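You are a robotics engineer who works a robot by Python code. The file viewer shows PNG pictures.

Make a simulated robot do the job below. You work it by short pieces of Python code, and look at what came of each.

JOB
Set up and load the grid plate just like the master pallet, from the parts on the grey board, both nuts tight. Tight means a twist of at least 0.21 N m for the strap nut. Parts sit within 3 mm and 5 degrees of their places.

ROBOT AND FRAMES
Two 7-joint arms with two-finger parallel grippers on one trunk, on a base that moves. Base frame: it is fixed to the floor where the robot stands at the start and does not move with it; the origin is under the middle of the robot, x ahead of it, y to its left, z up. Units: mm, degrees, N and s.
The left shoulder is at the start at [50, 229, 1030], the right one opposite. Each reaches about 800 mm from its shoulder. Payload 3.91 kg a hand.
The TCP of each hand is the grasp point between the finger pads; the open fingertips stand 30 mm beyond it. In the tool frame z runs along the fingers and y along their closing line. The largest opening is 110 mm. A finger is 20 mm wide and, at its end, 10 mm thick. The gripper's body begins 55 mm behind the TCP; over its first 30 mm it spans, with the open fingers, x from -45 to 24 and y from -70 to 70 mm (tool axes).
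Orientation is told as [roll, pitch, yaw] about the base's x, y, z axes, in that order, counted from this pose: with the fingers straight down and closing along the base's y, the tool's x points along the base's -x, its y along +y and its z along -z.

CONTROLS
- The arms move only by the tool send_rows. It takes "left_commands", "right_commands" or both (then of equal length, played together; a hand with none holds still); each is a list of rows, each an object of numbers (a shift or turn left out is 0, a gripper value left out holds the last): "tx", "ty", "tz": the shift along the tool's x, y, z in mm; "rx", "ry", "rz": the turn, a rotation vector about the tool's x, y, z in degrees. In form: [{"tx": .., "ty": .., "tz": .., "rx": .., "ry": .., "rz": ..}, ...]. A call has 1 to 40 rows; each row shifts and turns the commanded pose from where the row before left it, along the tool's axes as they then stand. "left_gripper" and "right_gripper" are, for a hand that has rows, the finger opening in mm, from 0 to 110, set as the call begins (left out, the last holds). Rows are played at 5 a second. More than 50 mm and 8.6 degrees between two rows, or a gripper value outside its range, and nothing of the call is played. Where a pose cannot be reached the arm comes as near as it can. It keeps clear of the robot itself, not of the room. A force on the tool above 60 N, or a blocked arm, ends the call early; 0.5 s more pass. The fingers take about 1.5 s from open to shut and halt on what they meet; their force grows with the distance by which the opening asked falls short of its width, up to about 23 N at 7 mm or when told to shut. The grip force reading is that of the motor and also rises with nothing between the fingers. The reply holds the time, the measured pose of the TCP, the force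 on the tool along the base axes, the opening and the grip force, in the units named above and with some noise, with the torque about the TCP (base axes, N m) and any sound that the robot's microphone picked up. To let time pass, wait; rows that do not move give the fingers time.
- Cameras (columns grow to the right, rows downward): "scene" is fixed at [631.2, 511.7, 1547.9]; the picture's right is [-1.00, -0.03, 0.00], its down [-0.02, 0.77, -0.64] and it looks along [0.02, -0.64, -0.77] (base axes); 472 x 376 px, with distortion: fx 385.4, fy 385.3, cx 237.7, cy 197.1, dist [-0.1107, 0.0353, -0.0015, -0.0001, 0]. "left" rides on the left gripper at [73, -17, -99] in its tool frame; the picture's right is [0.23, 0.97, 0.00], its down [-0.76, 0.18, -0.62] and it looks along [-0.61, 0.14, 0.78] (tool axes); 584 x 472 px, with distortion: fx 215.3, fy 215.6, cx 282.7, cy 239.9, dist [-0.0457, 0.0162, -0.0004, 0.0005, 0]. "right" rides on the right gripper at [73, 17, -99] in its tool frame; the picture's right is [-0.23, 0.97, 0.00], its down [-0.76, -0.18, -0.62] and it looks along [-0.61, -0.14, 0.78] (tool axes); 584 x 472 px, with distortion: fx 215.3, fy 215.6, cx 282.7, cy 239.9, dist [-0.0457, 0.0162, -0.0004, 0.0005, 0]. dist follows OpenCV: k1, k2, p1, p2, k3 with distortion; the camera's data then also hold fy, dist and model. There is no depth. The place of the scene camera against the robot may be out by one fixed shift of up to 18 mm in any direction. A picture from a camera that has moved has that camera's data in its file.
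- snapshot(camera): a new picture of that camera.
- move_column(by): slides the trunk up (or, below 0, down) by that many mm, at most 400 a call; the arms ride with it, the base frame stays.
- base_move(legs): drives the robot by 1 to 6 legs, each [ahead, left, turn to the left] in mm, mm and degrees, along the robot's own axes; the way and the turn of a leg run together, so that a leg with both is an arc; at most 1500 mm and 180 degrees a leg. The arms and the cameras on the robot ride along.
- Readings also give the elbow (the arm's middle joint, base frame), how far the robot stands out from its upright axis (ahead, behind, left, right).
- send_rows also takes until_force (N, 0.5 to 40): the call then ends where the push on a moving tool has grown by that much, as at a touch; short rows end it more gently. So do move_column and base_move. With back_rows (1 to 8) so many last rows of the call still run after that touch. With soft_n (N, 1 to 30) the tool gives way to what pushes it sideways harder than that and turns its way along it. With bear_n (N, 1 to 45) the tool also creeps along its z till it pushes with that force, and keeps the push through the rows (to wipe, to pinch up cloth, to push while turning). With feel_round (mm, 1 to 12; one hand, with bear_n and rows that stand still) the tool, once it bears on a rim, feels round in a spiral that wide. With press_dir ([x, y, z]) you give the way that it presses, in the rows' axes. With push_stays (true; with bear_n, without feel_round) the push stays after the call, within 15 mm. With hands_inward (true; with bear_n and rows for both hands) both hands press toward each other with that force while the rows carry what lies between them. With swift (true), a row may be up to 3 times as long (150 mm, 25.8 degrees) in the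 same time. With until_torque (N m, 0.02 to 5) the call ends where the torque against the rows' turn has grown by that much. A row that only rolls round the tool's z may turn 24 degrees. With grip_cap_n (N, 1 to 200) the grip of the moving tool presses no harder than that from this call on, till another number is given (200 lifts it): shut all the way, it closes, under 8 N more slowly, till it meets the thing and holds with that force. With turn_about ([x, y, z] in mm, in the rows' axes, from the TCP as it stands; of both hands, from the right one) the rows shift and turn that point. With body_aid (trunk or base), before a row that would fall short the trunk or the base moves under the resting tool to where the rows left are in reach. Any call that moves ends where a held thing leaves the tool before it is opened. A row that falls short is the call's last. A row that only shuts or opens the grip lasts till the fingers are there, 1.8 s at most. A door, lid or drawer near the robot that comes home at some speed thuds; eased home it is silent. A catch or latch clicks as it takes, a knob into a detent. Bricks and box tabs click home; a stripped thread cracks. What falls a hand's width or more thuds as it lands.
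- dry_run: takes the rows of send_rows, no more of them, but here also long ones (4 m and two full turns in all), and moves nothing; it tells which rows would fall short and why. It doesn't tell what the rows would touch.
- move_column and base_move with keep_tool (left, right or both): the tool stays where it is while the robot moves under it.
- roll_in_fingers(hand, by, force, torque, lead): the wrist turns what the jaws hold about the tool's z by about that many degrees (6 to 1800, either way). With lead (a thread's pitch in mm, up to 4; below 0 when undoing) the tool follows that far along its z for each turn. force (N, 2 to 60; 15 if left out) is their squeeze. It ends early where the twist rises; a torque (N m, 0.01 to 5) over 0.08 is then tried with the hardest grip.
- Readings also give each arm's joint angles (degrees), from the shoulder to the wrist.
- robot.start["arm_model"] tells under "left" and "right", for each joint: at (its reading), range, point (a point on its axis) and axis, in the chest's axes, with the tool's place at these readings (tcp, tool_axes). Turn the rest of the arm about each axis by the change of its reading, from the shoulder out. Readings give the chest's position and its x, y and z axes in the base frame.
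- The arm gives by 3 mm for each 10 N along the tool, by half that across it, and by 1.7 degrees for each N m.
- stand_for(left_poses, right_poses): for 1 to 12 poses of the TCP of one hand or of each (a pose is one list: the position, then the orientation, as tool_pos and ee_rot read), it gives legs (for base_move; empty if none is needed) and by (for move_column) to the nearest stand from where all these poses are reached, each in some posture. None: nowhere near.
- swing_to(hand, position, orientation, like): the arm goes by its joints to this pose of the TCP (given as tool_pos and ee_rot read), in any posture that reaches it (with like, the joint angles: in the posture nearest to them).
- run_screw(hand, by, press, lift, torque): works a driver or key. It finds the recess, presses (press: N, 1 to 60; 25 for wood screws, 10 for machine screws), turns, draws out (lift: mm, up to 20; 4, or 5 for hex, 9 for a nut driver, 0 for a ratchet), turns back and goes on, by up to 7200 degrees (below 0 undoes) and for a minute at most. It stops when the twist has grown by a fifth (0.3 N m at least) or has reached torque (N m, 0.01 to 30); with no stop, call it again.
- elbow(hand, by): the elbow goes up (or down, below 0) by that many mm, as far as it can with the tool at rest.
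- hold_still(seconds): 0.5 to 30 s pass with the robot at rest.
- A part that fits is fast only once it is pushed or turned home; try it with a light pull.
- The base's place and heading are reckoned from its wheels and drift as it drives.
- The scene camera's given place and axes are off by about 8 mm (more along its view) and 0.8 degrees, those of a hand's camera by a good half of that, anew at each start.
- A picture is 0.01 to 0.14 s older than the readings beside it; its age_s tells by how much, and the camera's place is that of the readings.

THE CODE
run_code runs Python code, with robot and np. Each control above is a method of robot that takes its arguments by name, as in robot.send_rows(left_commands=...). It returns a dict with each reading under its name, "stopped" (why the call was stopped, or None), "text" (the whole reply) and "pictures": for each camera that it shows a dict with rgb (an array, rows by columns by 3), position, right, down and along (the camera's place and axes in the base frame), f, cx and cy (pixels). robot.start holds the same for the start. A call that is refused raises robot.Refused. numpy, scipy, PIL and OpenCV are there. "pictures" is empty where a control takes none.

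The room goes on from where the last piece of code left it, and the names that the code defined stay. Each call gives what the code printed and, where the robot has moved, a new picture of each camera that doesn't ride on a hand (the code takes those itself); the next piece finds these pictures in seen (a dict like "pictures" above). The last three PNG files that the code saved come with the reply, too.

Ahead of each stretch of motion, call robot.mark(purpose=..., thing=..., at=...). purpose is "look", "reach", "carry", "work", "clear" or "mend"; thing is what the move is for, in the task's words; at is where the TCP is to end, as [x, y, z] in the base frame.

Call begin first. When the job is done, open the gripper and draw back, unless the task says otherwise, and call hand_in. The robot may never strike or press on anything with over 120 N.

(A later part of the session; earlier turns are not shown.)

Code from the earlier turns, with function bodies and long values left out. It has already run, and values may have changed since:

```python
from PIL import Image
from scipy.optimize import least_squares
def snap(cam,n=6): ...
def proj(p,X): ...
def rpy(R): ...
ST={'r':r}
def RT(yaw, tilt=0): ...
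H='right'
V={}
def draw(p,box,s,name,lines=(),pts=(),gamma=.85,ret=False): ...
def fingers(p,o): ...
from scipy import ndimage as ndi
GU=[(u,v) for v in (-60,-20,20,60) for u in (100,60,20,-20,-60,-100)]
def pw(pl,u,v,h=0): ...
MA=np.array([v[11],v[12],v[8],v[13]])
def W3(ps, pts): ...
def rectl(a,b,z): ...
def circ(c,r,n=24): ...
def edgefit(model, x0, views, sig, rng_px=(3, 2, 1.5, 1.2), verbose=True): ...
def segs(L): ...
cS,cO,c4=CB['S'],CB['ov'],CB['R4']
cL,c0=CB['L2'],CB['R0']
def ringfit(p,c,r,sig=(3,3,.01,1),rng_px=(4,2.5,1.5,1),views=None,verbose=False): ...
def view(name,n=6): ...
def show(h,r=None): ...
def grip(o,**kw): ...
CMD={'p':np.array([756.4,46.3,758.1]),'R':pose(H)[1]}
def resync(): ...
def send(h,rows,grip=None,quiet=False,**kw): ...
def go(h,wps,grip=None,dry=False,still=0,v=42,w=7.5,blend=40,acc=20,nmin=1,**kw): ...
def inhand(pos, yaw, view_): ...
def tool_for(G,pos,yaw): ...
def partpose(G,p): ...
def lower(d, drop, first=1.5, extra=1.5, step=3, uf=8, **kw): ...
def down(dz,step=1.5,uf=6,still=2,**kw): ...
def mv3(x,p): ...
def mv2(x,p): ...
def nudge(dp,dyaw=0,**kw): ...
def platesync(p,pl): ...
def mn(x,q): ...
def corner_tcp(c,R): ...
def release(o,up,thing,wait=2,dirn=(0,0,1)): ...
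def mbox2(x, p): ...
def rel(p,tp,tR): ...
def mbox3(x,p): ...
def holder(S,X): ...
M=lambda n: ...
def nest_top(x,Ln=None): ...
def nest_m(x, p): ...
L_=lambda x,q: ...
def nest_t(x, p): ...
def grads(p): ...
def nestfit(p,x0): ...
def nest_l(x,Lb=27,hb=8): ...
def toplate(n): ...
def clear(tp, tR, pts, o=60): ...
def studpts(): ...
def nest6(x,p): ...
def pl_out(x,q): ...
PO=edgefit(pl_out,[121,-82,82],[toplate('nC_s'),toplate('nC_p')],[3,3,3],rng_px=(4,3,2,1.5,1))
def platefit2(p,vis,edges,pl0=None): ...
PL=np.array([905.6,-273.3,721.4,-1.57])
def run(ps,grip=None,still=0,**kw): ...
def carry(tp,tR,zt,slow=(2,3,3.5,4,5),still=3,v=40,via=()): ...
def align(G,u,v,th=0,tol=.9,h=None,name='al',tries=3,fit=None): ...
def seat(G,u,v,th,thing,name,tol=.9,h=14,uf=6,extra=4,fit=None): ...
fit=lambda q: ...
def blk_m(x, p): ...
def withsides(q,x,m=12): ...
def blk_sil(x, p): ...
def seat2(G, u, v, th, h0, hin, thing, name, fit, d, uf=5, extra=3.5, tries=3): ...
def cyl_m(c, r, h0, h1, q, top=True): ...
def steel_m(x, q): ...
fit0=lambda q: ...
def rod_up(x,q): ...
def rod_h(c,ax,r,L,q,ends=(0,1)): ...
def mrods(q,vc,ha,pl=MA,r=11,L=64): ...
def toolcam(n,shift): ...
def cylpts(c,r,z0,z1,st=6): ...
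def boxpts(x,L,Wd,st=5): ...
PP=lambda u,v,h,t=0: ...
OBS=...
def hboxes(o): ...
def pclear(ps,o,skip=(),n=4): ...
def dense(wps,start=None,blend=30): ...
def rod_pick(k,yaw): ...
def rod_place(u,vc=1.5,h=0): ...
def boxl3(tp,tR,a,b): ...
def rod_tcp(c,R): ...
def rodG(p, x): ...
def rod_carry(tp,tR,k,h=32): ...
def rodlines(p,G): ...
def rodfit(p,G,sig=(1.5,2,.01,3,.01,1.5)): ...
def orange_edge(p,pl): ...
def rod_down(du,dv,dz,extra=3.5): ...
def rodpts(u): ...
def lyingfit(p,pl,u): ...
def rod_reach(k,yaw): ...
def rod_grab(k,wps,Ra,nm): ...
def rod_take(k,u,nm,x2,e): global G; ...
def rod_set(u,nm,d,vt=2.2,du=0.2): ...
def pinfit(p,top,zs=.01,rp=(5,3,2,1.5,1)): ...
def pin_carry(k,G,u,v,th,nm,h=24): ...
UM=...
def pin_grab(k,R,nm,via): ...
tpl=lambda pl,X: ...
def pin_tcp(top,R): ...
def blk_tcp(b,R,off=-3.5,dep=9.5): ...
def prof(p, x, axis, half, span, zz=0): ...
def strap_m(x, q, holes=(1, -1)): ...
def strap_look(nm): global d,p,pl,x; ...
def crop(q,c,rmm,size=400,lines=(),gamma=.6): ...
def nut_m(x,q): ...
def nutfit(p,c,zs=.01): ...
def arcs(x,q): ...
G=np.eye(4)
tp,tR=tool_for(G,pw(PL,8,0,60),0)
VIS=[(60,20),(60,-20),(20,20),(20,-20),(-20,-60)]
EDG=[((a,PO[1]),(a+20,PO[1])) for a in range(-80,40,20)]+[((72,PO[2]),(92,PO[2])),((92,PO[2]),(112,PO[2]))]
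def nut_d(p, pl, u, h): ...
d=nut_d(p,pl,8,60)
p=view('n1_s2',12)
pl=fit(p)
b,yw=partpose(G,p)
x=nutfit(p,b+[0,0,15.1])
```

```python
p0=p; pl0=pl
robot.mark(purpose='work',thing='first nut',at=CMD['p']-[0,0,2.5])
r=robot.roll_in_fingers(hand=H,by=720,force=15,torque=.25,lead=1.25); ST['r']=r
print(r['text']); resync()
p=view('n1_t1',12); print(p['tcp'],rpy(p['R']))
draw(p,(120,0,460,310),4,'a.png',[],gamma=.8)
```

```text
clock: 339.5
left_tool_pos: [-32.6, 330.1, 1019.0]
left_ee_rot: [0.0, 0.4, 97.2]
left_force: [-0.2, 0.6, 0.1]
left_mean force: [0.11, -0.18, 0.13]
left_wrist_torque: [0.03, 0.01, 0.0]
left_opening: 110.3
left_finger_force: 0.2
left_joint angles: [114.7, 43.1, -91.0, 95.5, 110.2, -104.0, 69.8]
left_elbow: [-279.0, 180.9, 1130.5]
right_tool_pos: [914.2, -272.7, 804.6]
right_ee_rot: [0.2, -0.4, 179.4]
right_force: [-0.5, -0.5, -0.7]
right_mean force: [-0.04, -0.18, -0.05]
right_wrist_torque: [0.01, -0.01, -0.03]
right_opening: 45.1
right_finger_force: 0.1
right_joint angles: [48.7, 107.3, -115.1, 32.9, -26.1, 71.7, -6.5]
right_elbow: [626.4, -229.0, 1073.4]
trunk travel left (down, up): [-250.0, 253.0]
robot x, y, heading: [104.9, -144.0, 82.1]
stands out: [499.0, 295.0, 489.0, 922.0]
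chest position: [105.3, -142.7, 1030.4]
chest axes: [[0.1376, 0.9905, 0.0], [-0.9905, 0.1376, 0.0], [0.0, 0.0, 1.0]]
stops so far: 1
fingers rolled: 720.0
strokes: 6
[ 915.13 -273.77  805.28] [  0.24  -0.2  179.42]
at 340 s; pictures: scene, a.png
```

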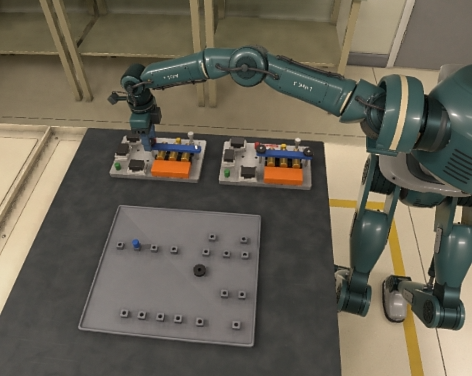

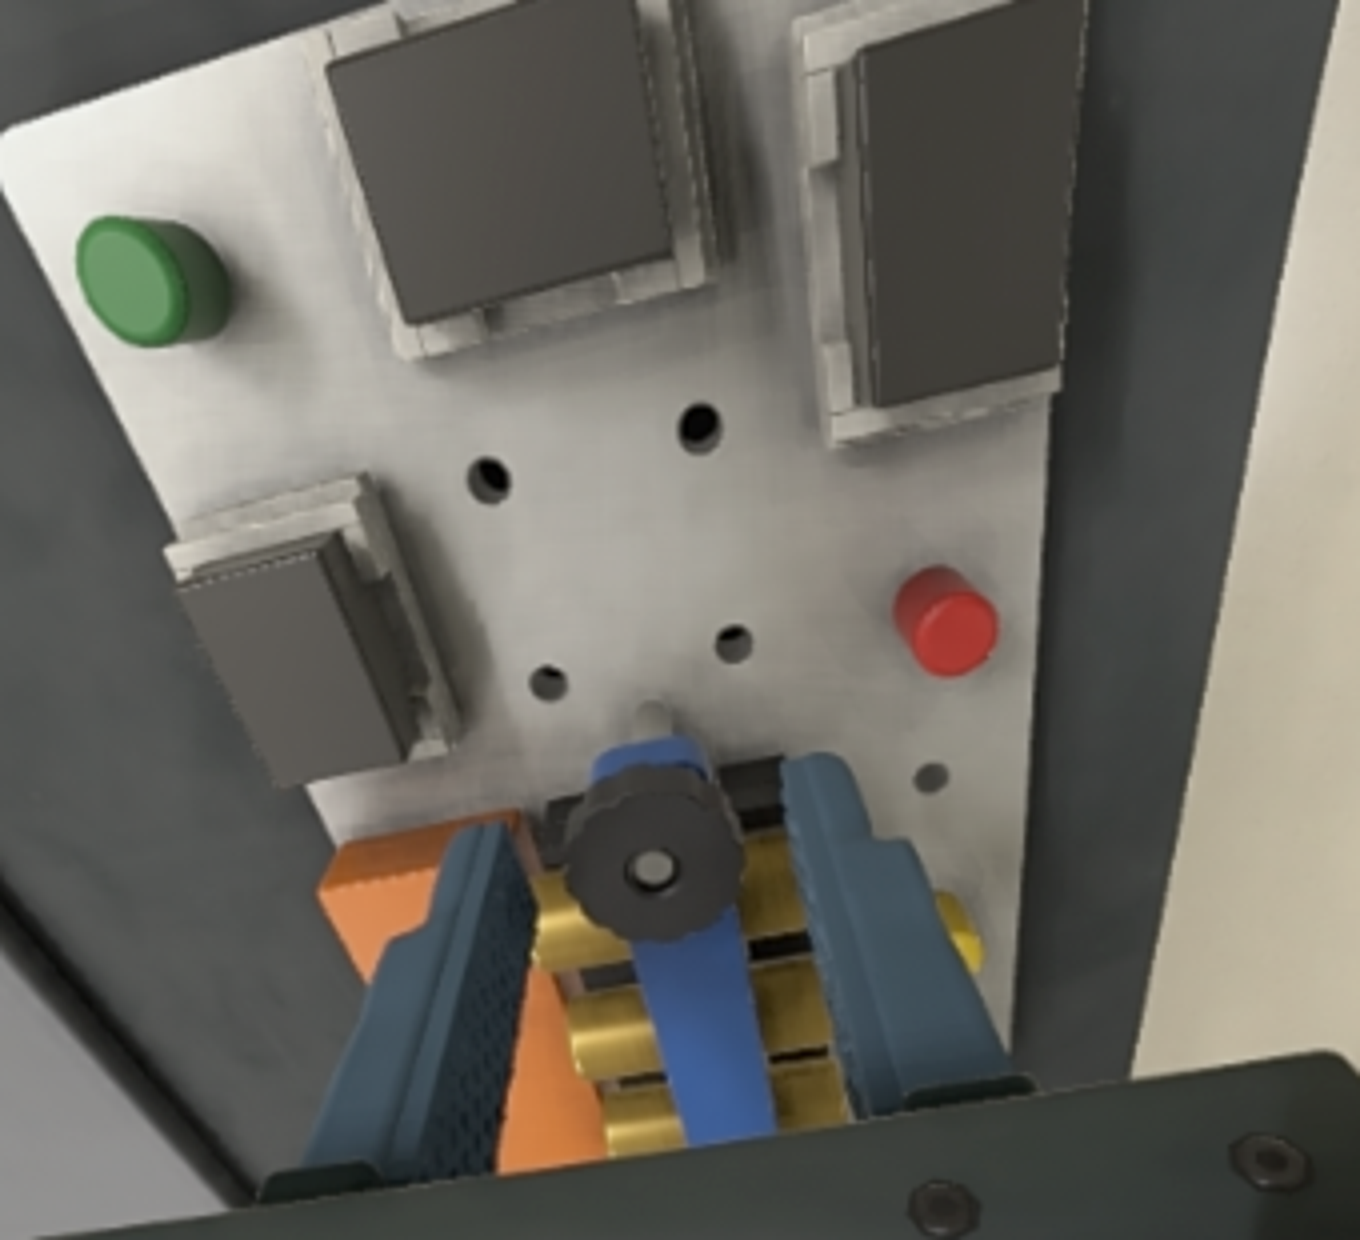

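```python
def nut_h(p,pl,u,h0,show_=True):
    # stud tip at 60 gives the axis; the nut's rim about that axis gives its height
    s=ringfit(p,pw(pl,u,0,60),3,[1.5,1.5,.01,.3],rng_px=(2,1.5,1)); 
    o=edgefit(lambda x,q: arcs([s[0],s[1],x[0],x[1]],q),[pl[2]+h0,14.8],[p],[3,.3],rng_px=(2.5,1.5,1))
    print('stud tip',tpl(pl,s),'in tool',p['R'].T@(s[:3]-p['tcp']),'nut top',o[0]-pl[2],'tcp',tpl(pl,p['tcp']))
    return s,o
pl=fit(p); s,o=nut_h(p,pl,8,62)
sm=lambda x,q: [sg for s_ in(-1,1) for sg in segs(W3([*pw(pl,-60,x[1],46),pl[3]],[[-28,s_*x[2]/2,x[0]],[25,s_*x[2]/2,x[0]]]))]
a=draw(p,(240,165,330,255),6,'',[circ(s[:3],s[3])]+[np.array(k) for k in arcs([s[0],s[1],*o],p)],gamma=.6,ret=True)
b=draw(p,(240,165,330,255),6,'',[],gamma=.6,ret=True)
Image.fromarray(np.hstack([a,b])).save('a.png')
for nm in ('cL','c0'):
    q=globals()[nm]; print(nm,q['position'],q['rgb'].shape)
ims=[]
for k in V:
    q=M(k)
    for u in (8,-128):
        c=pw(MA,u,0,58); uv=proj(q,c); dv=c-q['position']
        if dv@q['along']>0 and 30<uv[0]<554 and 20<uv[1]<270 and np.linalg.norm(dv)<330: print(k,u,uv.round(),round(np.linalg.norm(dv)))
```

```text
[ 905.66 -273.16  721.86   -1.63] n 129 med 0.12
[783.64  14.51] n 24 med 0.12
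stud tip [ 7.79 -0.23 60.  ] in tool [-1.61 -0.23 23.43] nut top 61.77842832358351 tcp [ 9.48 -0.33 83.42]
cL [ 601.04 -336.19  951.45] (472, 584, 3)
c0 [ 236.97 -118.52 1165.99] (472, 584, 3)
at 340 s; pictures: a.png
```

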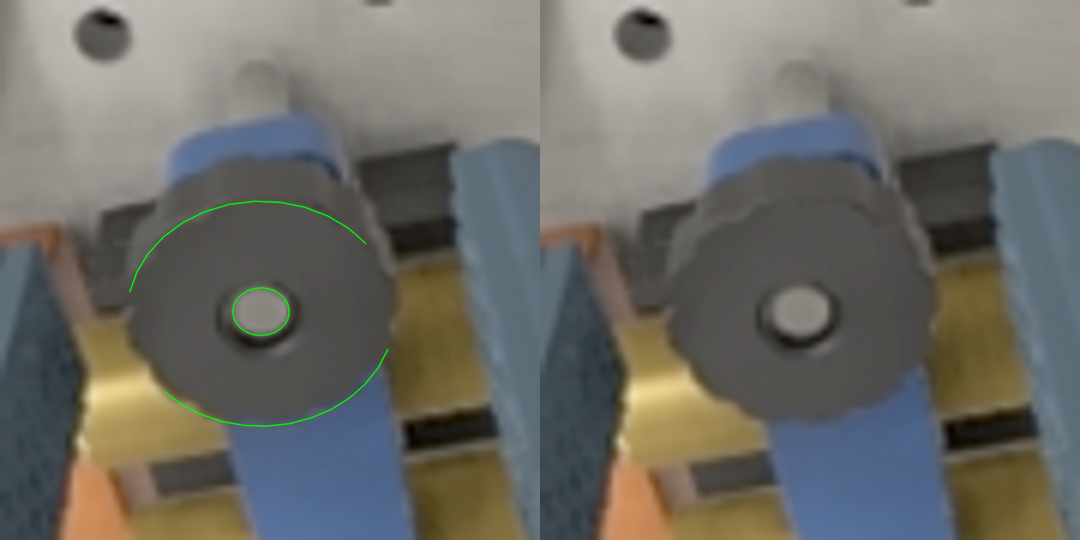

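```python
ims=[]
for u in (8,-128):
    c=pw(MA,u,0,60); print(u,proj(cL,c),c-cL['position'])
    s_=ringfit(cL,c,3,[4,4,.01,.3],rng_px=(4,3,2,1.5,1))
    o_=edgefit(lambda x,q: segs(circ(x[:3],x[3],28)),[*s_[:3],14.6],[cL],[3,3,.01,.3],rng_px=(2,1.5,1))
    dv=s_[:3]-cL['position']; hz=dv[:2]/-dv[2]; print(' ray slope',hz,'rim-tip',o_[:2]-s_[:2],'nut top over tip',(o_[:2]-s_[:2])@hz/(hz@hz))
    ims.append(crop(cL,c,26,560,[circ(s_[:3],s_[3]),circ(o_[:3],o_[3])],gamma=.6))
Image.fromarray(np.hstack(ims)).save('a.png')
sc=dict(cS,rgb=snap('scene',12)['rgb'])
u0=proj(sc,pw(PL,130,90,0)); draw(sc,(100,120,320,195),6,'b.png',[],gamma=.8)
```

```text
8 [275.15 176.56] [  -9.01   68.49 -169.9 ]
[ 591.83 -267.39  781.56   14.62] n 31 med 0.09
 ray slope [-0.05  0.4 ] rim-tip [-0.08  0.24] nut top over tip 0.6108854688629536
-128 [417.74 214.16] [-144.99   70.95 -169.9 ]
[ 456.36 -265.38  781.56   14.55] n 29 med 0.12
 ray slope [-0.85  0.42] rim-tip [ 0.06 -0.14] nut top over tip -0.1178507475344199
at 340 s; pictures: a.png, b.png
```

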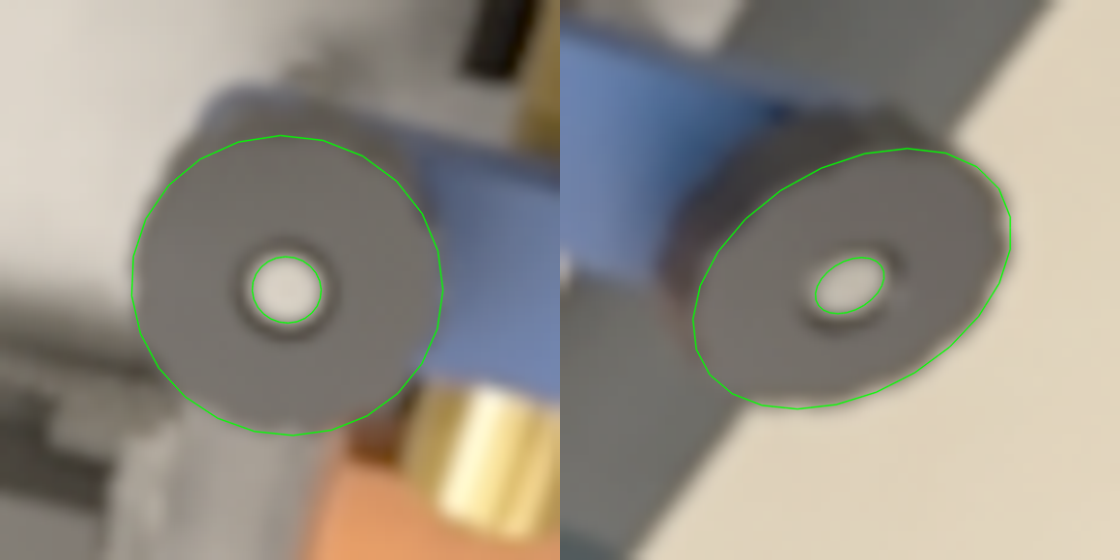

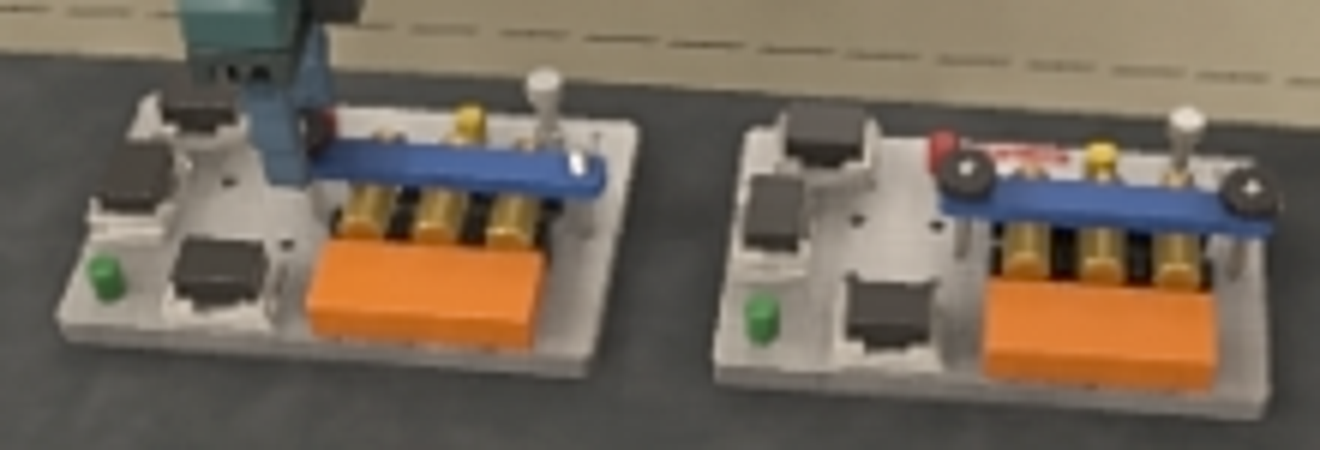

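```python
sc0=dict(cS,rgb=snap('scene',30)['rgb'])
def farlift(s0,s1,u=-125):
    # picture shift of the strap's free end between two scene pictures, as mm of lift
    c=pw(PL,u,0,44); uv=proj(s0,c); dz=proj(s0,c+[0,0,1])-uv
    x0,y0=int(uv[0]),int(uv[1]); f=lambda s:(s['rgb'][...,2].astype(float)-s['rgb'][...,0])/(s['rgb'].astype(float).sum(2)+30)
    A,B=f(s0),f(s1); yy,xx=np.mgrid[y0-7:y0+8,x0-8:x0+6]
    o=least_squares(lambda t:(ndi.map_coordinates(B,[yy+t[0]*dz[1],xx+t[0]*dz[0]],order=3)*t[1]+t[2]-A[yy,xx]).ravel(),[0,1,0],diff_step=None,x_scale=[1,.1,.1])
    return o.x[0]
print('noise',farlift(sc0,sc))
e=p['R'].T@(s[:3]-p['tcp'])
robot.mark(purpose='work',thing='first nut',at=CMD['p']+[-1.6,0,-1.25])
send(H,[{'tx':float(e[0]),'ty':float(e[1]+.1)},{}],grip=38,quiet=True)
r=robot.roll_in_fingers(hand=H,by=360,force=15,torque=.25,lead=1.25); ST['r']=r
print(r['text'].split('stops so far')[1],r['stopped'],r['clock']); resync()
p=view('n1_t2',14); pl=fit(p); s,o=nut_h(p,pl,8,60.6)
sc1=dict(cS,rgb=snap('scene',30)['rgb']); print('free end lift',farlift(sc0,sc1))
a=draw(p,(240,165,330,255),6,'',[circ(s[:3],s[3])]+[np.array(k) for k in arcs([s[0],s[1],*o],p)],gamma=.6,ret=True)
b=draw(p,(240,165,330,255),6,'',[],gamma=.6,ret=True)
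Image.fromarray(np.hstack([a,b])).save('a.png')
```

```text
noise 0.024472647372920382
: 1
fingers rolled: 360.0
strokes: 4 None 366.2
[ 904.9  -274.41  721.71   -1.63] n 129 med 0.12
[782.38  14.43] n 24 med 0.09
stud tip [ 7.92 -0.12 60.  ] in tool [-1.83 -0.34 22.22] nut top 60.66545826758545 tcp [ 9.88 -0.28 82.21]
free end lift -0.20786463451697482
at 366 s; pictures: scene, a.png
```

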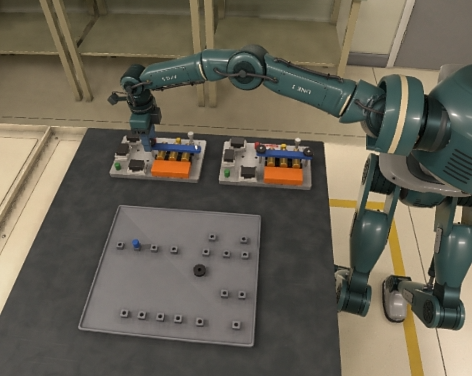

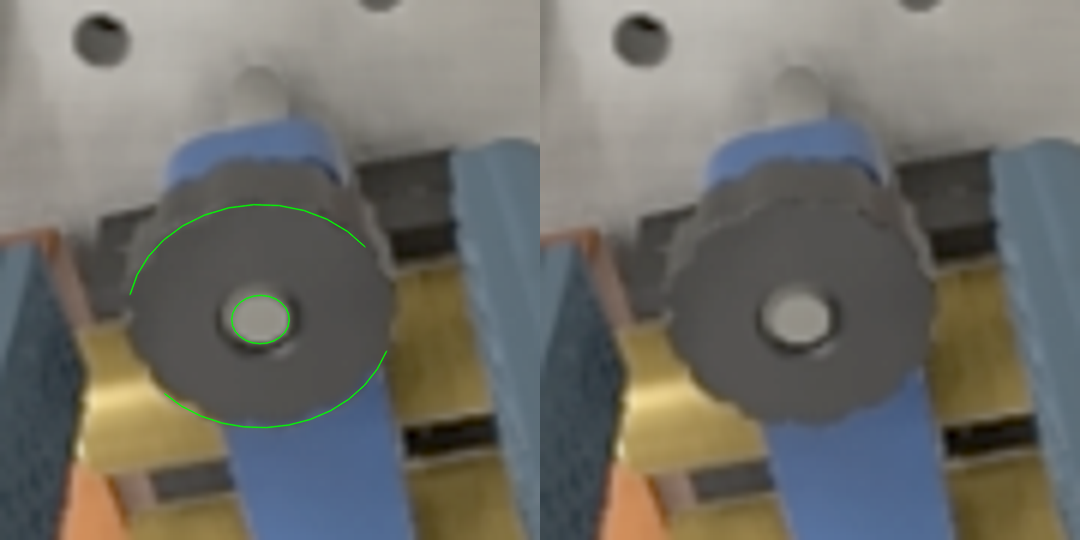

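```python
robot.mark(purpose='work',thing='first nut',at=CMD['p']+[-1.5,0,-.7])
send(H,[{'tx':-1.6},{}],grip=38,quiet=True)
r=robot.roll_in_fingers(hand=H,by=200,force=15,torque=.35,lead=1.25); ST['r']=r
print(r['text'].split('stops so far')[1],r['stopped'],r['clock']); resync()
p=view('n1_t3',14); pl=fit(p); s,o=nut_h(p,pl,8,60.1)
sc2=dict(cS,rgb=snap('scene',30)['rgb']); print('free end lift',farlift(sc0,sc2),farlift(sc1,sc2))
a=draw(p,(240,165,330,255),6,'',[circ(s[:3],s[3])]+[np.array(k) for k in arcs([s[0],s[1],*o],p)],gamma=.6,ret=True)
b=draw(p,(240,165,330,255),6,'',[],gamma=.6,ret=True)
Image.fromarray(np.hstack([a,b])).save('a.png')
```

```text
: 1
fingers rolled: 200.0
strokes: 3 None 383.0
[ 904.77 -272.47  721.72   -1.61] n 130 med 0.11
[781.31  14.58] n 26 med 0.23
stud tip [ 7.87 -0.03 60.  ] in tool [-1.1  -0.36 21.75] nut top 59.58310971194771 tcp [ 8.86 -0.56 81.75]
free end lift 0.05912826685507589 0.27251105597630493
at 383 s; pictures: scene, a.png
```

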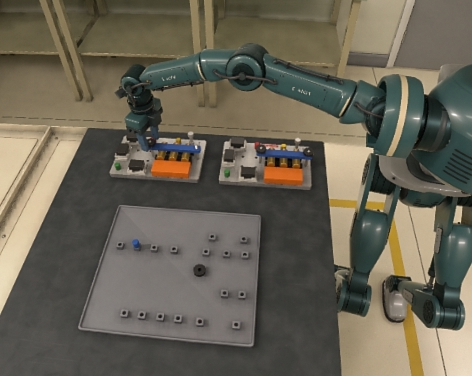

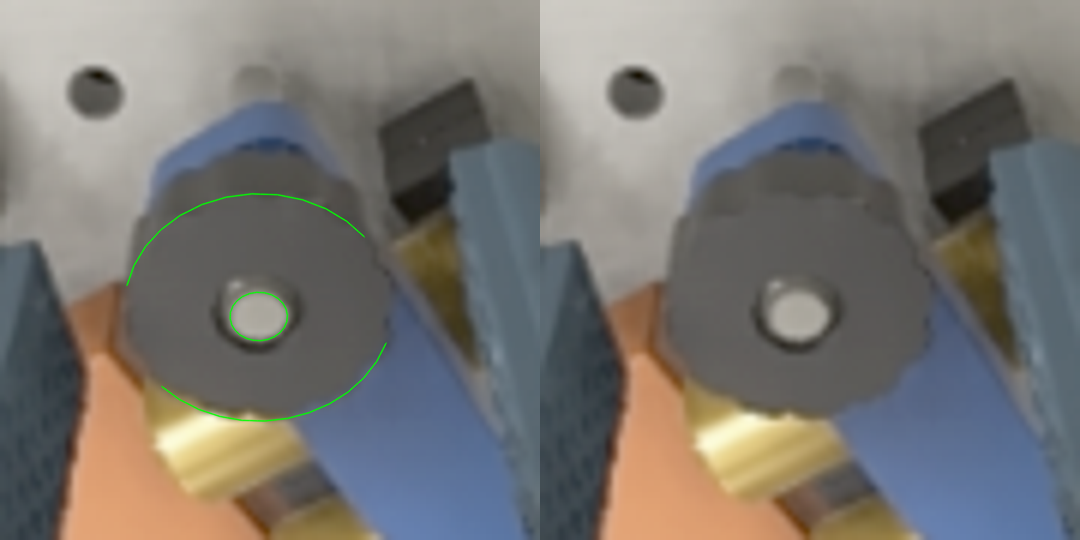

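```python
show(H)
OBS['nut1']=cylpts(pw(PL,8,0),15,PL[2]+46,PL[2]+60)
R=RT(180,0); NB=np.array([727.0,99.8,728.4]); tp=NB+[0,0,30-8.5]
up=np.array([*CMD['p'][:2],848])
wps=[(up,CMD['R']),(tp+[0,0,62],R),(tp+[0,0,22],R)]
print(pclear(dense(wps,blend=22),42))
t2=pw(PL,-128,0,60+36.3); go(H,wps+[(tp,R),(tp+[0,0,90],R),(t2+[0,0,15],R),(t2+[3,0,-16],R)],dry=True,blend=22)
robot.mark(purpose='reach',thing='second nut',at=tp)
go(H,wps,grip=42,still=2,blend=22)
p=view('nB_h2',12); x=nutfit(p,NB)
draw(p,(190,110,400,300),6,'a.png',[circ(x[:3],x[3]),circ(x[:3],14.5),(circ(x[:3]-[0,0,9],14.5),(255,0,255))]+fingers(p,42),gamma=.7)
```

```text
t 383.0 pos [ 913.61 -273.28  803.47] read [914.8, -273.0, 803.3] rot [  0.48  -0.01 159.31] F [0.1, -0.9, 0.4] T [-0.01, 0.01, 0.0] open 45.3 grip 0.2 
  q [34.5, 105.6, -116.6, 33.5, -9.7, 69.7, 9.1] elb [633.8, -211.3, 1079.7] chz 1030.4 stop None
  NOTE ['fingers rolled: 200.0', 'strokes: 3']
[('nut1', (6.2, 5)), ('strap', (15.2, 4)), ('stud1', (17.0, 5)), ('rod3', (26.3, 4))]
26 every row is in reach
t 386.3 pos [725.35 100.42 771.53] read [726.7, 100.2, 771.3] rot [  0.24   0.08 179.98] F [-0.3, 0.2, -0.3] T [0.02, 0.0, 0.03] open 42.1 grip 0.0 
  q [-29.4, 129.2, -30.7, 91.6, -32.4, 38.7, 53.6] elb [597.6, -54.8, 1184.3] chz 1030.4 stop None
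  err [-1.64  0.62 -0.37] [-0.23 -0.08 -0.02] 
[725.24  99.58 728.4    4.81] n 12 med 0.04
at 386 s; pictures: scene, a.png
```

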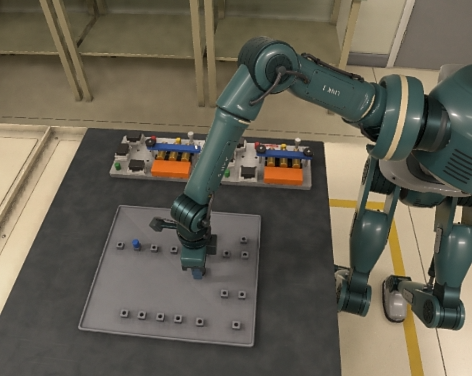

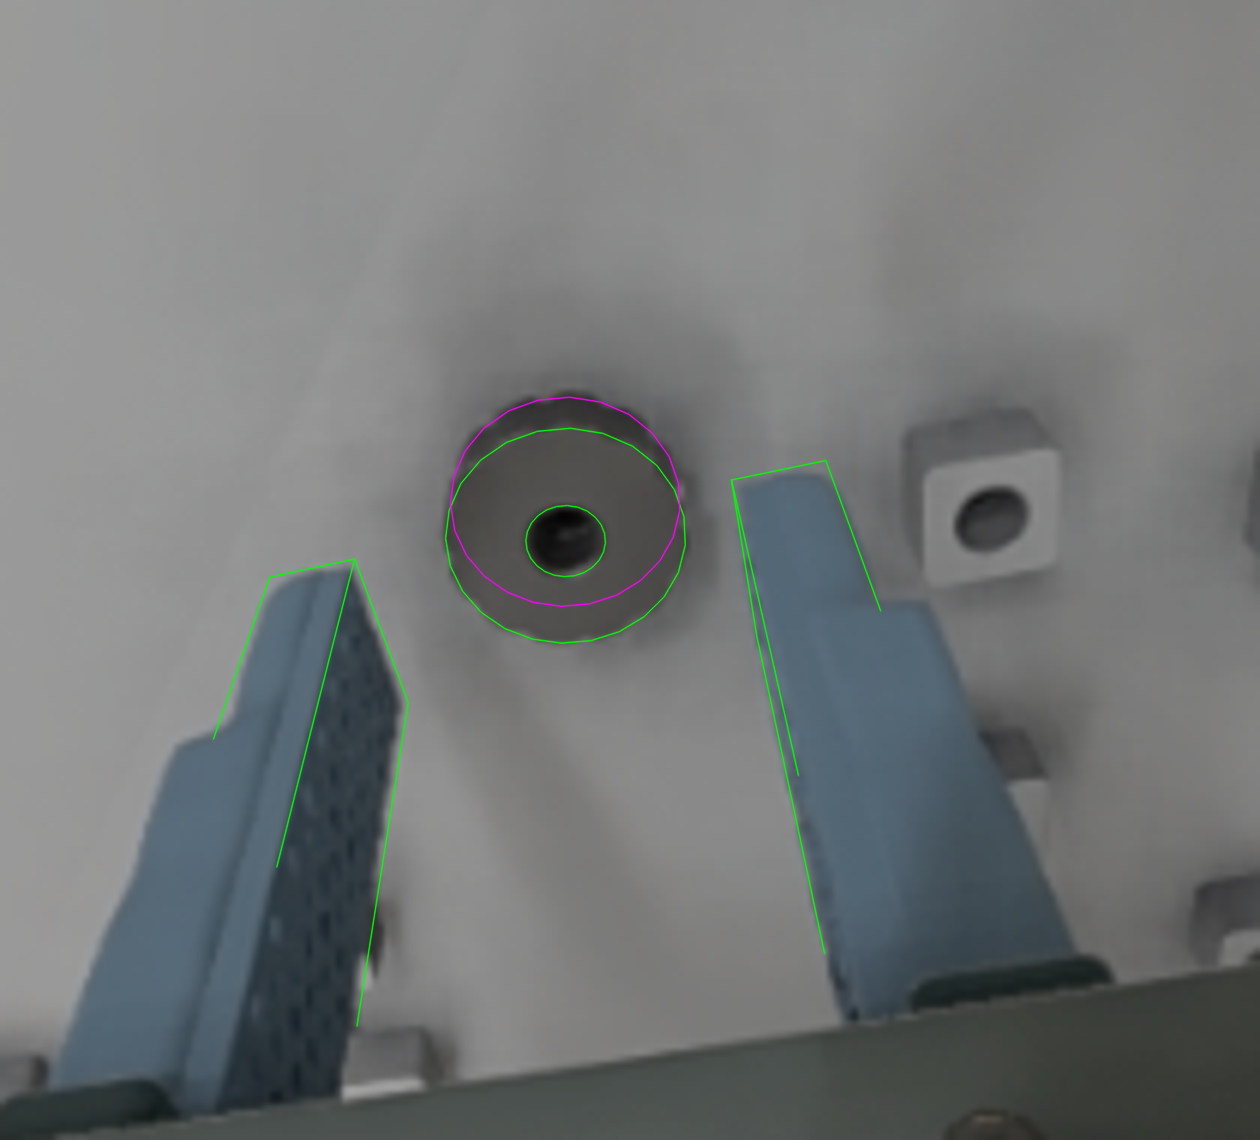

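```python
NB=np.array([x[0],x[1],728.4])
go(H,[rel(p,NB+[0,.3,30-8.8],R)],grip=37,still=3,quiet=True)
p=view('nB_g2',12); x=nutfit(p,NB); e=p['R'].T@(x[:3]-p['tcp']); print('nut top in tool',e,rpy(p['R']))
assert np.abs(e[:2]).max()<3 and 19<e[2]<23.5
if np.hypot(e[0],e[1]+.3)>.8: send(H,[{'tx':float(e[0])*.85,'ty':float(e[1]+.3)*.8},{},{}],grip=33,quiet=True)
grip(0); p=view('nB_g3',14); resync(); x=nutfit(p,x)
o=edgefit(arcs,[*x[:3],14.8],[p],[2,2,.01,.5],rng_px=(2,1.5,1))
print('nut top in tool',p['R'].T@(x[:3]-p['tcp']),p['R'].T@(o[:3]-p['tcp']),rpy(p['R']))
draw(p,(230,150,350,270),7,'a.png',[circ(x[:3],x[3])]+[np.array(s) for s in arcs(o,p)],gamma=.7)
```

```text
shift [ -0.11  -0.54 -21.93] turn [0.24 0.08 0.02]
[725.97  99.57 728.4    4.97] n 11 med 0.05
nut top in tool [ 0.06 -1.06 20.29] [ -0.23  -0.01 179.89]
t 388.0 pos [725.83  98.42 748.77] read [725.8, 98.3, 749.2] rot [ -0.23  -0.   179.9 ] F [0.1, 0.3, 0.2] T [0.01, 0.01, -0.02] open 28.4 grip 23.1 
  q [-32.7, 127.0, -29.1, 91.0, -33.1, 35.9, 53.7] elb [607.4, -48.7, 1169.6] chz 1030.4 stop None
  err [-1.06 -0.84 -1.2 ] [-0.01 -0.08 -0.12] 
[726.18  98.81 728.4    4.8 ] n 13 med 0.13
[726.39  99.01 728.4   14.71] n 30 med 0.21
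nut top in tool [ 0.35 -0.31 20.37] [ 0.56 -0.5  20.37] [ -0.23  -0.   179.9 ]
at 388 s; pictures: scene, a.png
```

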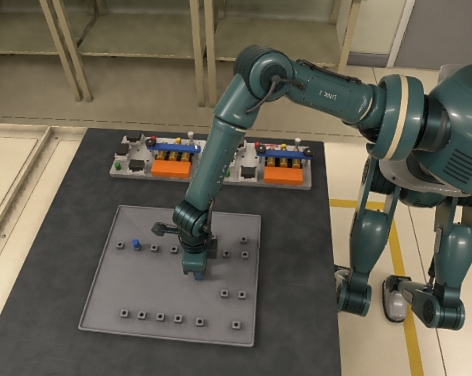

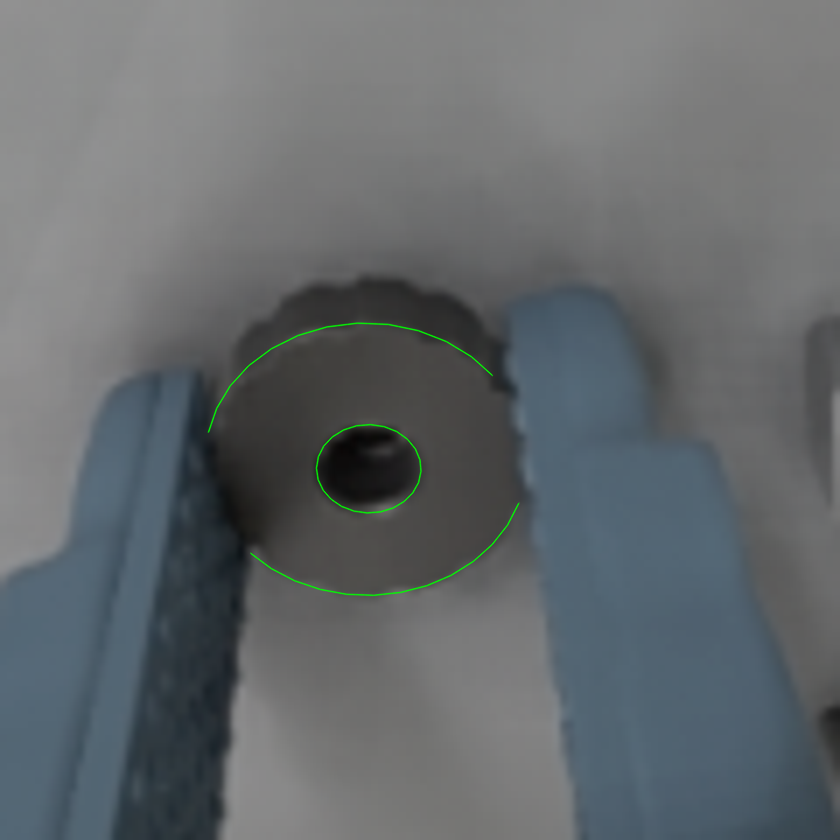

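```python
G[:3,3]=[.2,-.35,35.7]
tp,tR=tool_for(G,pw(PL,-128,0,60),0); print(tp,rpy(tR))
robot.mark(purpose='carry',thing='second nut',at=tp-[0,0,10])
carry(tp+[0,0,10],tR,846,slow=(2,4))
p=view('n2_p',12); b,yw=partpose(G,p); x=nutfit(p,b+[0,0,15.1]); print(b,p['R'].T@(x[:3]-p['tcp']))
draw(p,(120,0,460,310),4,'a.png',[circ(x[:3],x[3])]+[(circ(pw(PL,a,b_),4),(255,0,255)) for a,b_ in GU]+[(circ(pw(PL,-128,0,h),4),(255,255,0)) for h in (46,60)],gamma=.8)
```

```text
[ 777.45 -270.14  817.1 ] [  0.   0. 180.]
t 392.1 pos [ 781.02 -270.42  829.59] read [779.3, -270.2, 826.9] rot [ -0.06  -0.06 179.93] F [-0.3, -0.2, 0.6] T [-0.01, 0.0, 0.0] open 28.4 grip 23.1 
  q [32.9, 136.9, -103.8, 88.4, -31.7, 47.9, 3.6] elb [548.0, -272.6, 1204.5] chz 1030.4 stop None
  err [ 3.57 -0.27  2.49] [ 0.05  0.06 -0.07] 
[ 781.31 -270.03  808.99    4.32] n 12 med 0.2
[ 781.18 -270.03  793.89] [ 0.31 -0.37 20.6 ]
at 392 s; pictures: scene, a.png
```

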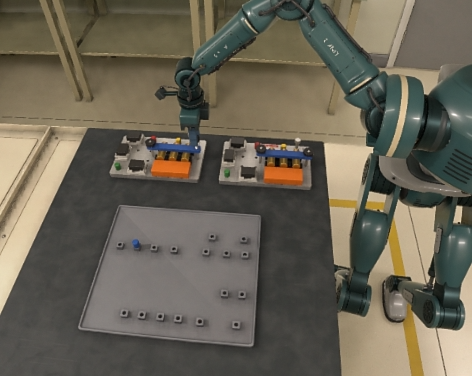

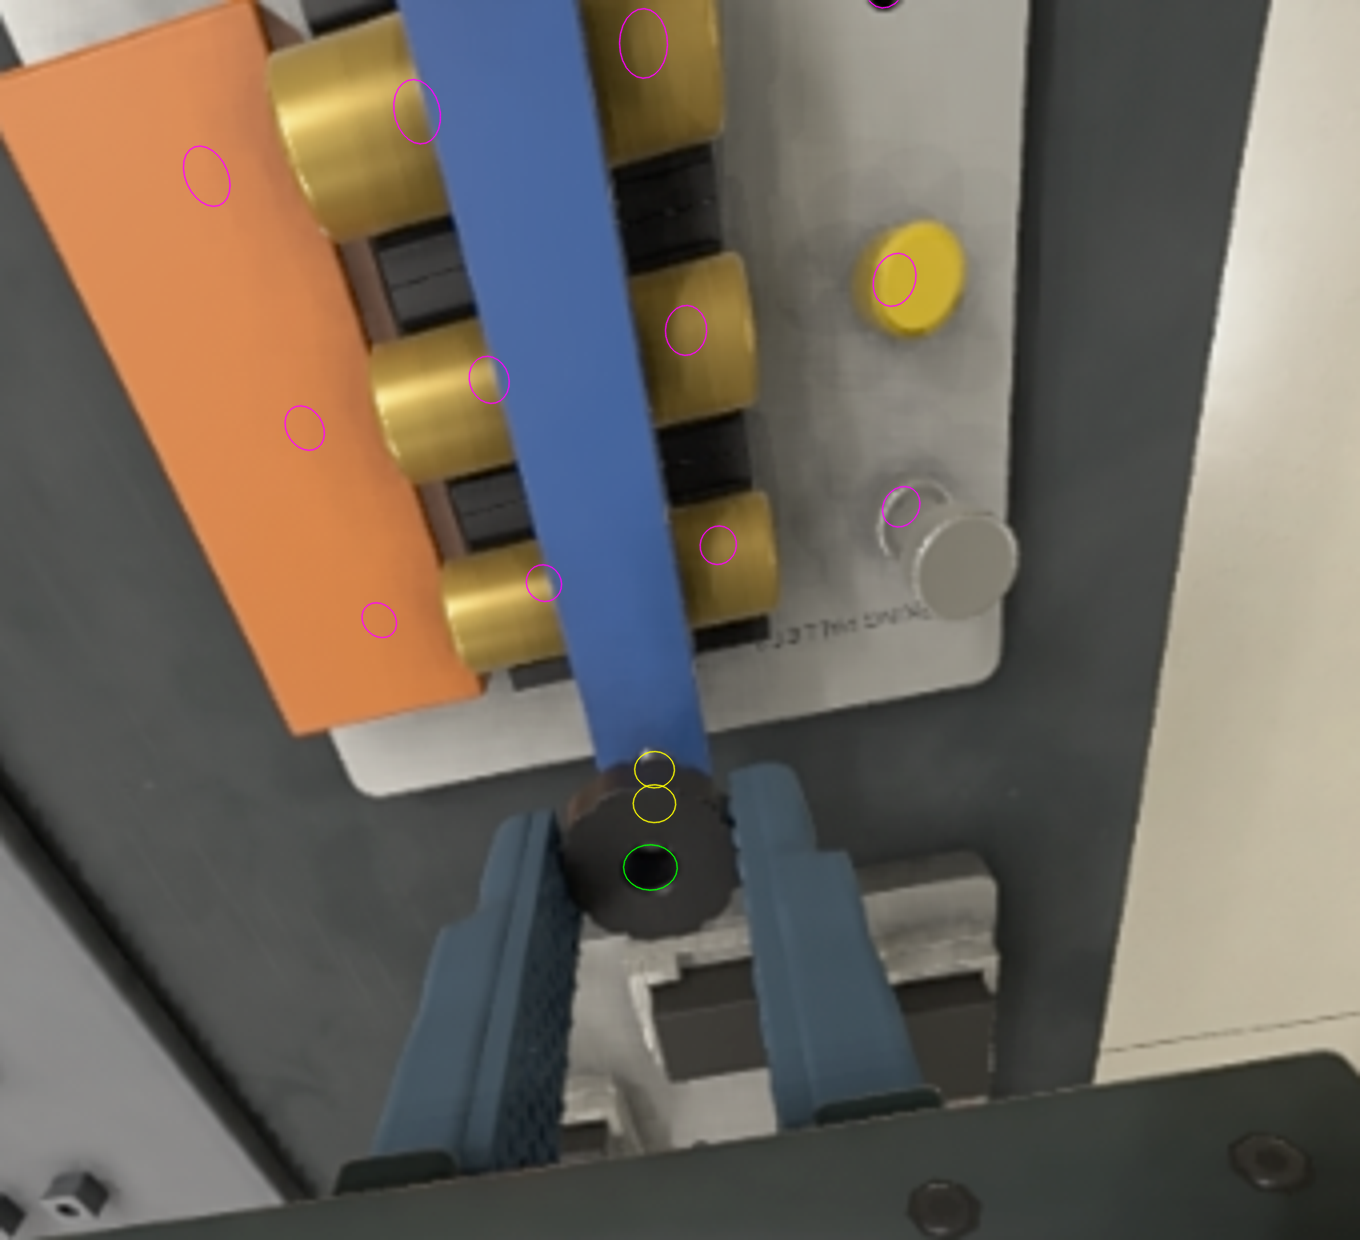

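```python
VIS=[]
EDG=[((a,PO[1]),(a+16,PO[1])) for a in (-94,-78,-62,-46)]+[((-135,PO[1]),(-120,PO[1])),((UM,-74),(UM,-48)),((UM,-48),(UM,-20)),((UM,20),(UM,48)),((UM,48),(UM,74)),((-136,PO[2]),(-127,PO[2]))]
VIS2,EDG2=list(VIS),list(EDG)
pl,sg=platefit2(p,VIS,EDG); G[:3,3]=[.25,-.35,35.7]
xy=ringfit(p,pw(pl,-60,-60,20),7,[2,2,.01,.5],rng_px=(2,1.5,1)); print('yellow',tpl(pl,xy))
d=nut_d(p,pl,-128,60)
robot.mark(purpose='work',thing='second nut',at=d[0]-[0,0,10])
go(H,[(d[0]+[0,0,3.5],d[1])],still=3,nmin=2,quiet=True)
p=view('n2_a',12); pl,sg=platefit2(p,VIS,EDG); d=nut_d(p,pl,-128,60); print(tpl(pl,partpose(G,p)[0]))
draw(p,(120,0,460,310),4,'a.png',sg+[(circ(pw(pl,-128,0,h),4),(255,255,0)) for h in (46,)],gamma=.8)
```

```text
[ 905.27 -273.03  723.35   -1.57] n 96 med 0.12
yellow [-59.04 -59.36  20.  ]
  shift [ -3.95   0.45 -10.55] turn [-0.06 -0.06  0.  ]
[ 904.89 -272.47  722.03   -1.58] n 86 med 0.11
  shift [ 0.05 -0.73 -4.94] turn [-0.01 -0.05  0.  ]
[-128.1     0.63   64.94]
at 393 s; pictures: scene, a.png
```

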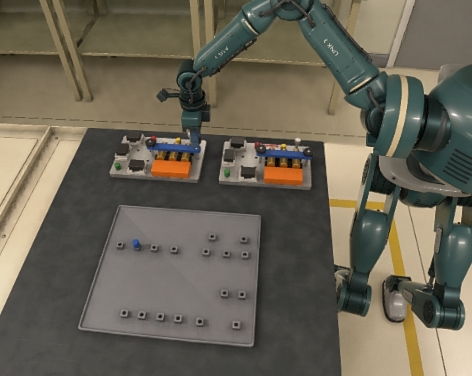

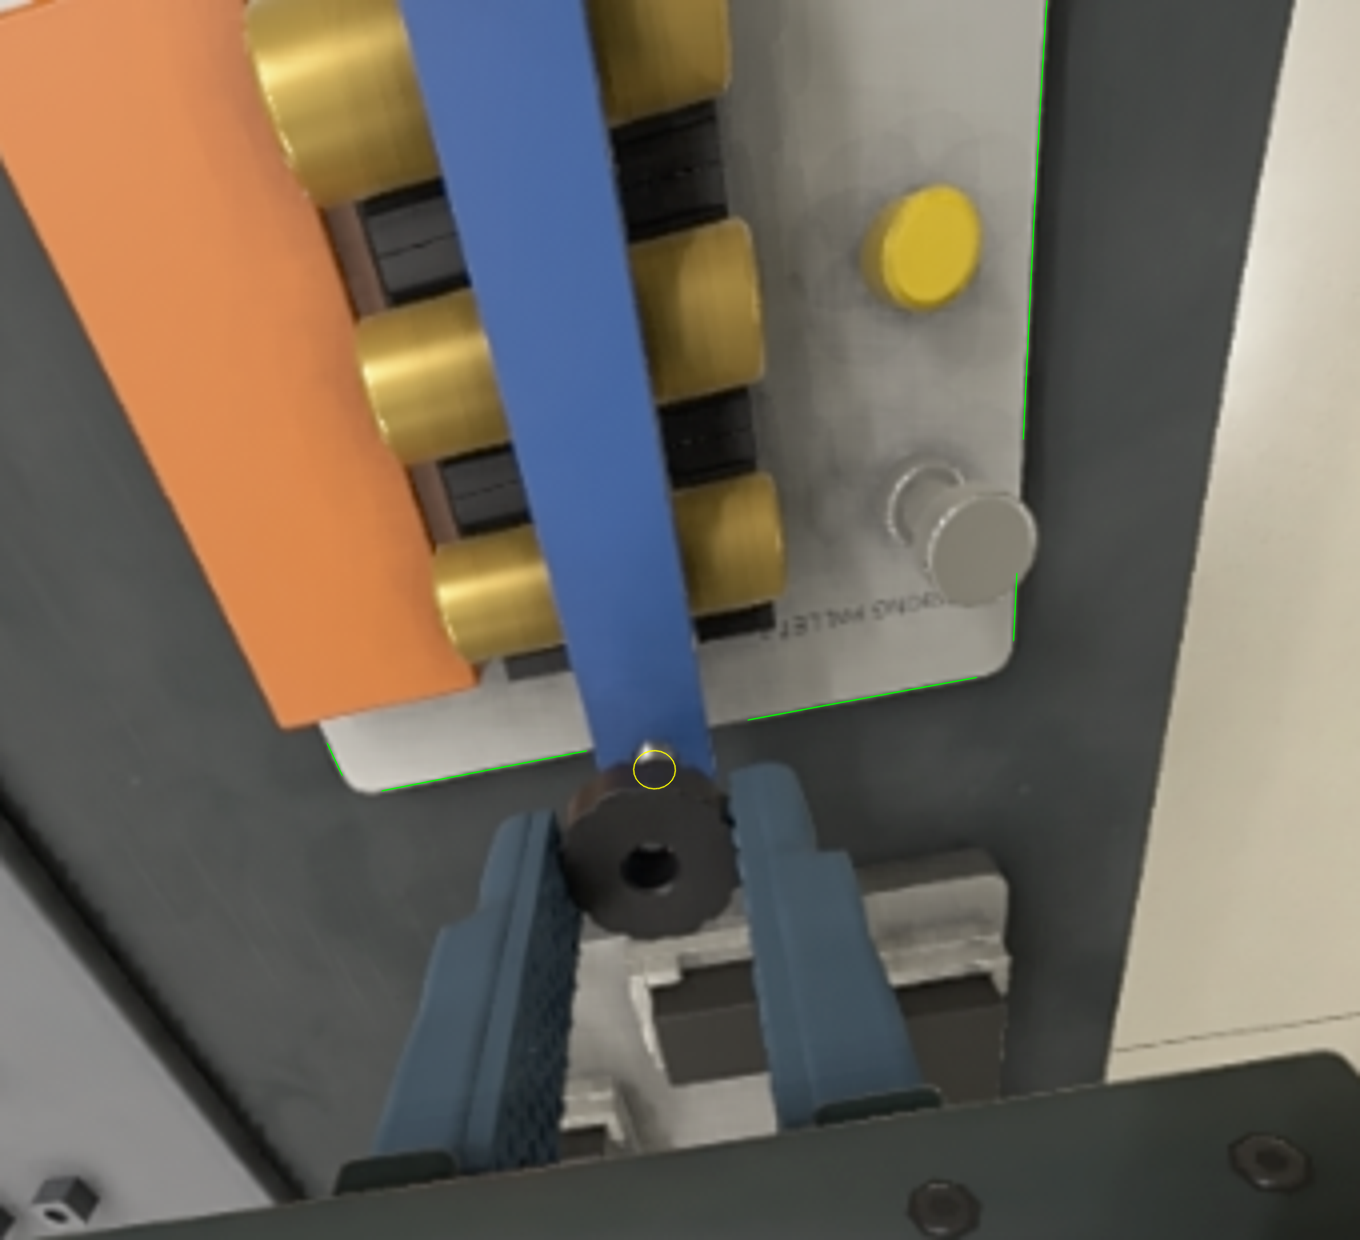

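```python
d=(d[0]+[.2,0,0],d[1])
r=lower(d,0,first=1,extra=13.5,uf=3.5,step=2)
p=view('n2_s',12); pl=fit(p); b,yw=partpose(G,p); print('nut bottom',tpl(pl,b))
draw(p,(220,140,360,280),7,'a.png',[(circ(pw(pl,-128,0,60),3),(255,255,0))],gamma=.7)
```

```text
t 395.7 pos [ 777.39 -270.26  807.04] read [776.4, -270.4, 806.8] rot [ -0.02   0.21 179.91] F [2.9, -0.3, 0.2] T [0.0, -0.06, -0.02] open 28.4 grip 22.8 
  q [33.7, 135.0, -106.0, 89.3, -31.9, 44.5, 3.9] elb [551.6, -275.7, 1198.2] chz 1030.4 stop stopped in row 10 (right hand): the force on the tool changed by as much as was asked; the commanded pose now lies on the row's line, as far along as the tool got
  NOTE ["stopped in row 10 (right hand): the force on the tool changed by as much as was asked; the commanded pose now lies on the row's line, as far along as the tool got"]
  err [0. 0. 0.] [0. 0. 0.] resynced
[ 905.39 -273.3   722.     -1.6 ] n 90 med 0.12
nut bottom [-127.66   -0.15   49.34]
at 396 s; pictures: scene, a.png
```

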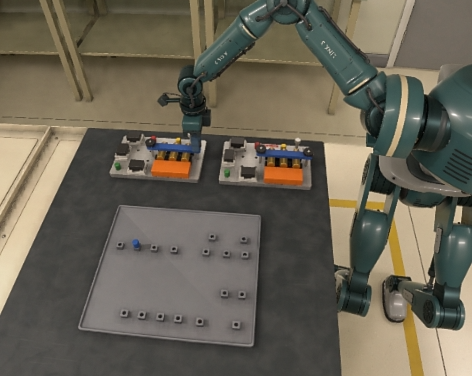

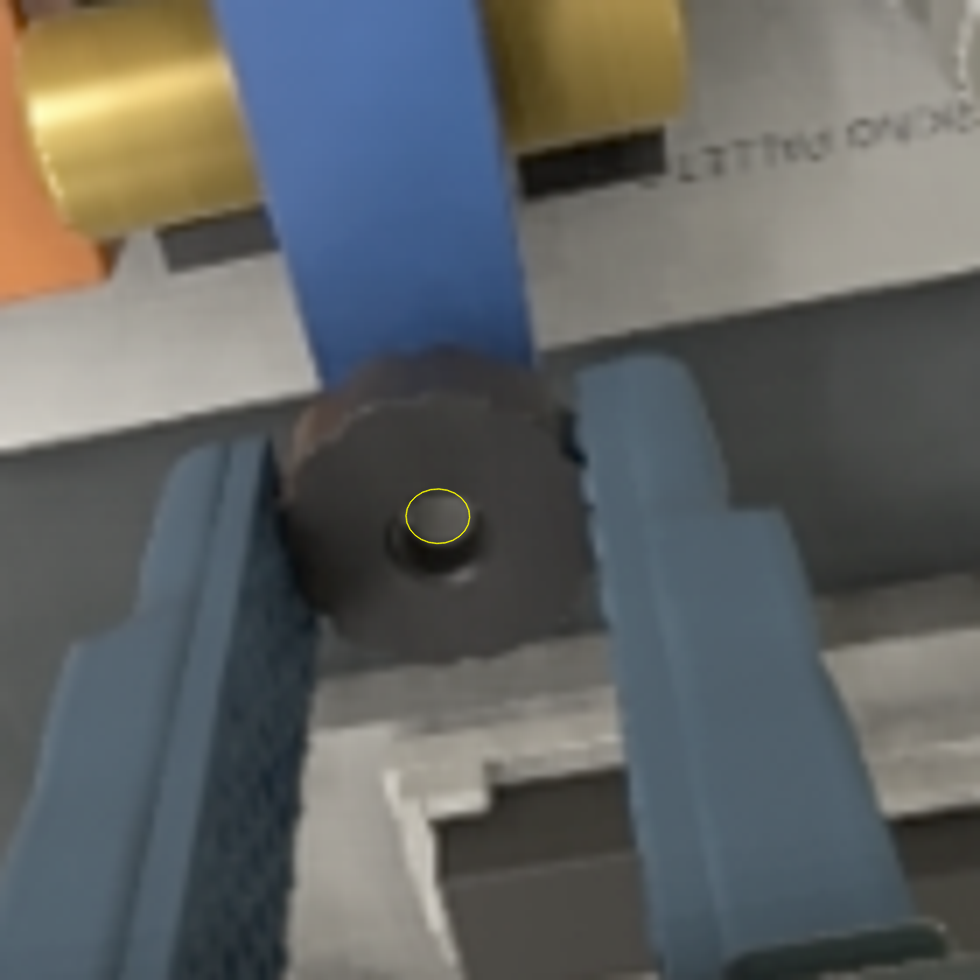

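```python
robot.mark(purpose='work',thing='second nut',at=CMD['p']-[0,0,4.7])
r=robot.roll_in_fingers(hand=H,by=1560,force=15,torque=.35,lead=1.25); ST['r']=r
print(r['text'].split('stops so far')[1],r['stopped'],r['clock']); resync(); show(H)
p=view('n2_t1',14); print(p['tcp'],rpy(p['R']))
draw(p,(120,0,460,310),4,'a.png',[],gamma=.8)
```

```text
: 1
fingers rolled: 1290.0
strokes: 8 None 463.3
t 463.3 pos [ 777.45 -269.69  799.48] read [779.0, -270.8, 800.6] rot [  0.41   0.23 -30.19] F [0.8, -0.5, 0.7] T [0.0, 0.0, -0.03] open 44.6 grip 0.2 
  q [-30.5, 123.4, -99.7, 88.5, 52.1, 52.7, 157.6] elb [615.0, -86.8, 1164.5] chz 1030.4 stop None
  NOTE ['fingers rolled: 1290.0', 'strokes: 8']
[ 777.45 -269.69  799.48] [  0.41   0.23 -30.19]
at 463 s; pictures: scene, a.png
```

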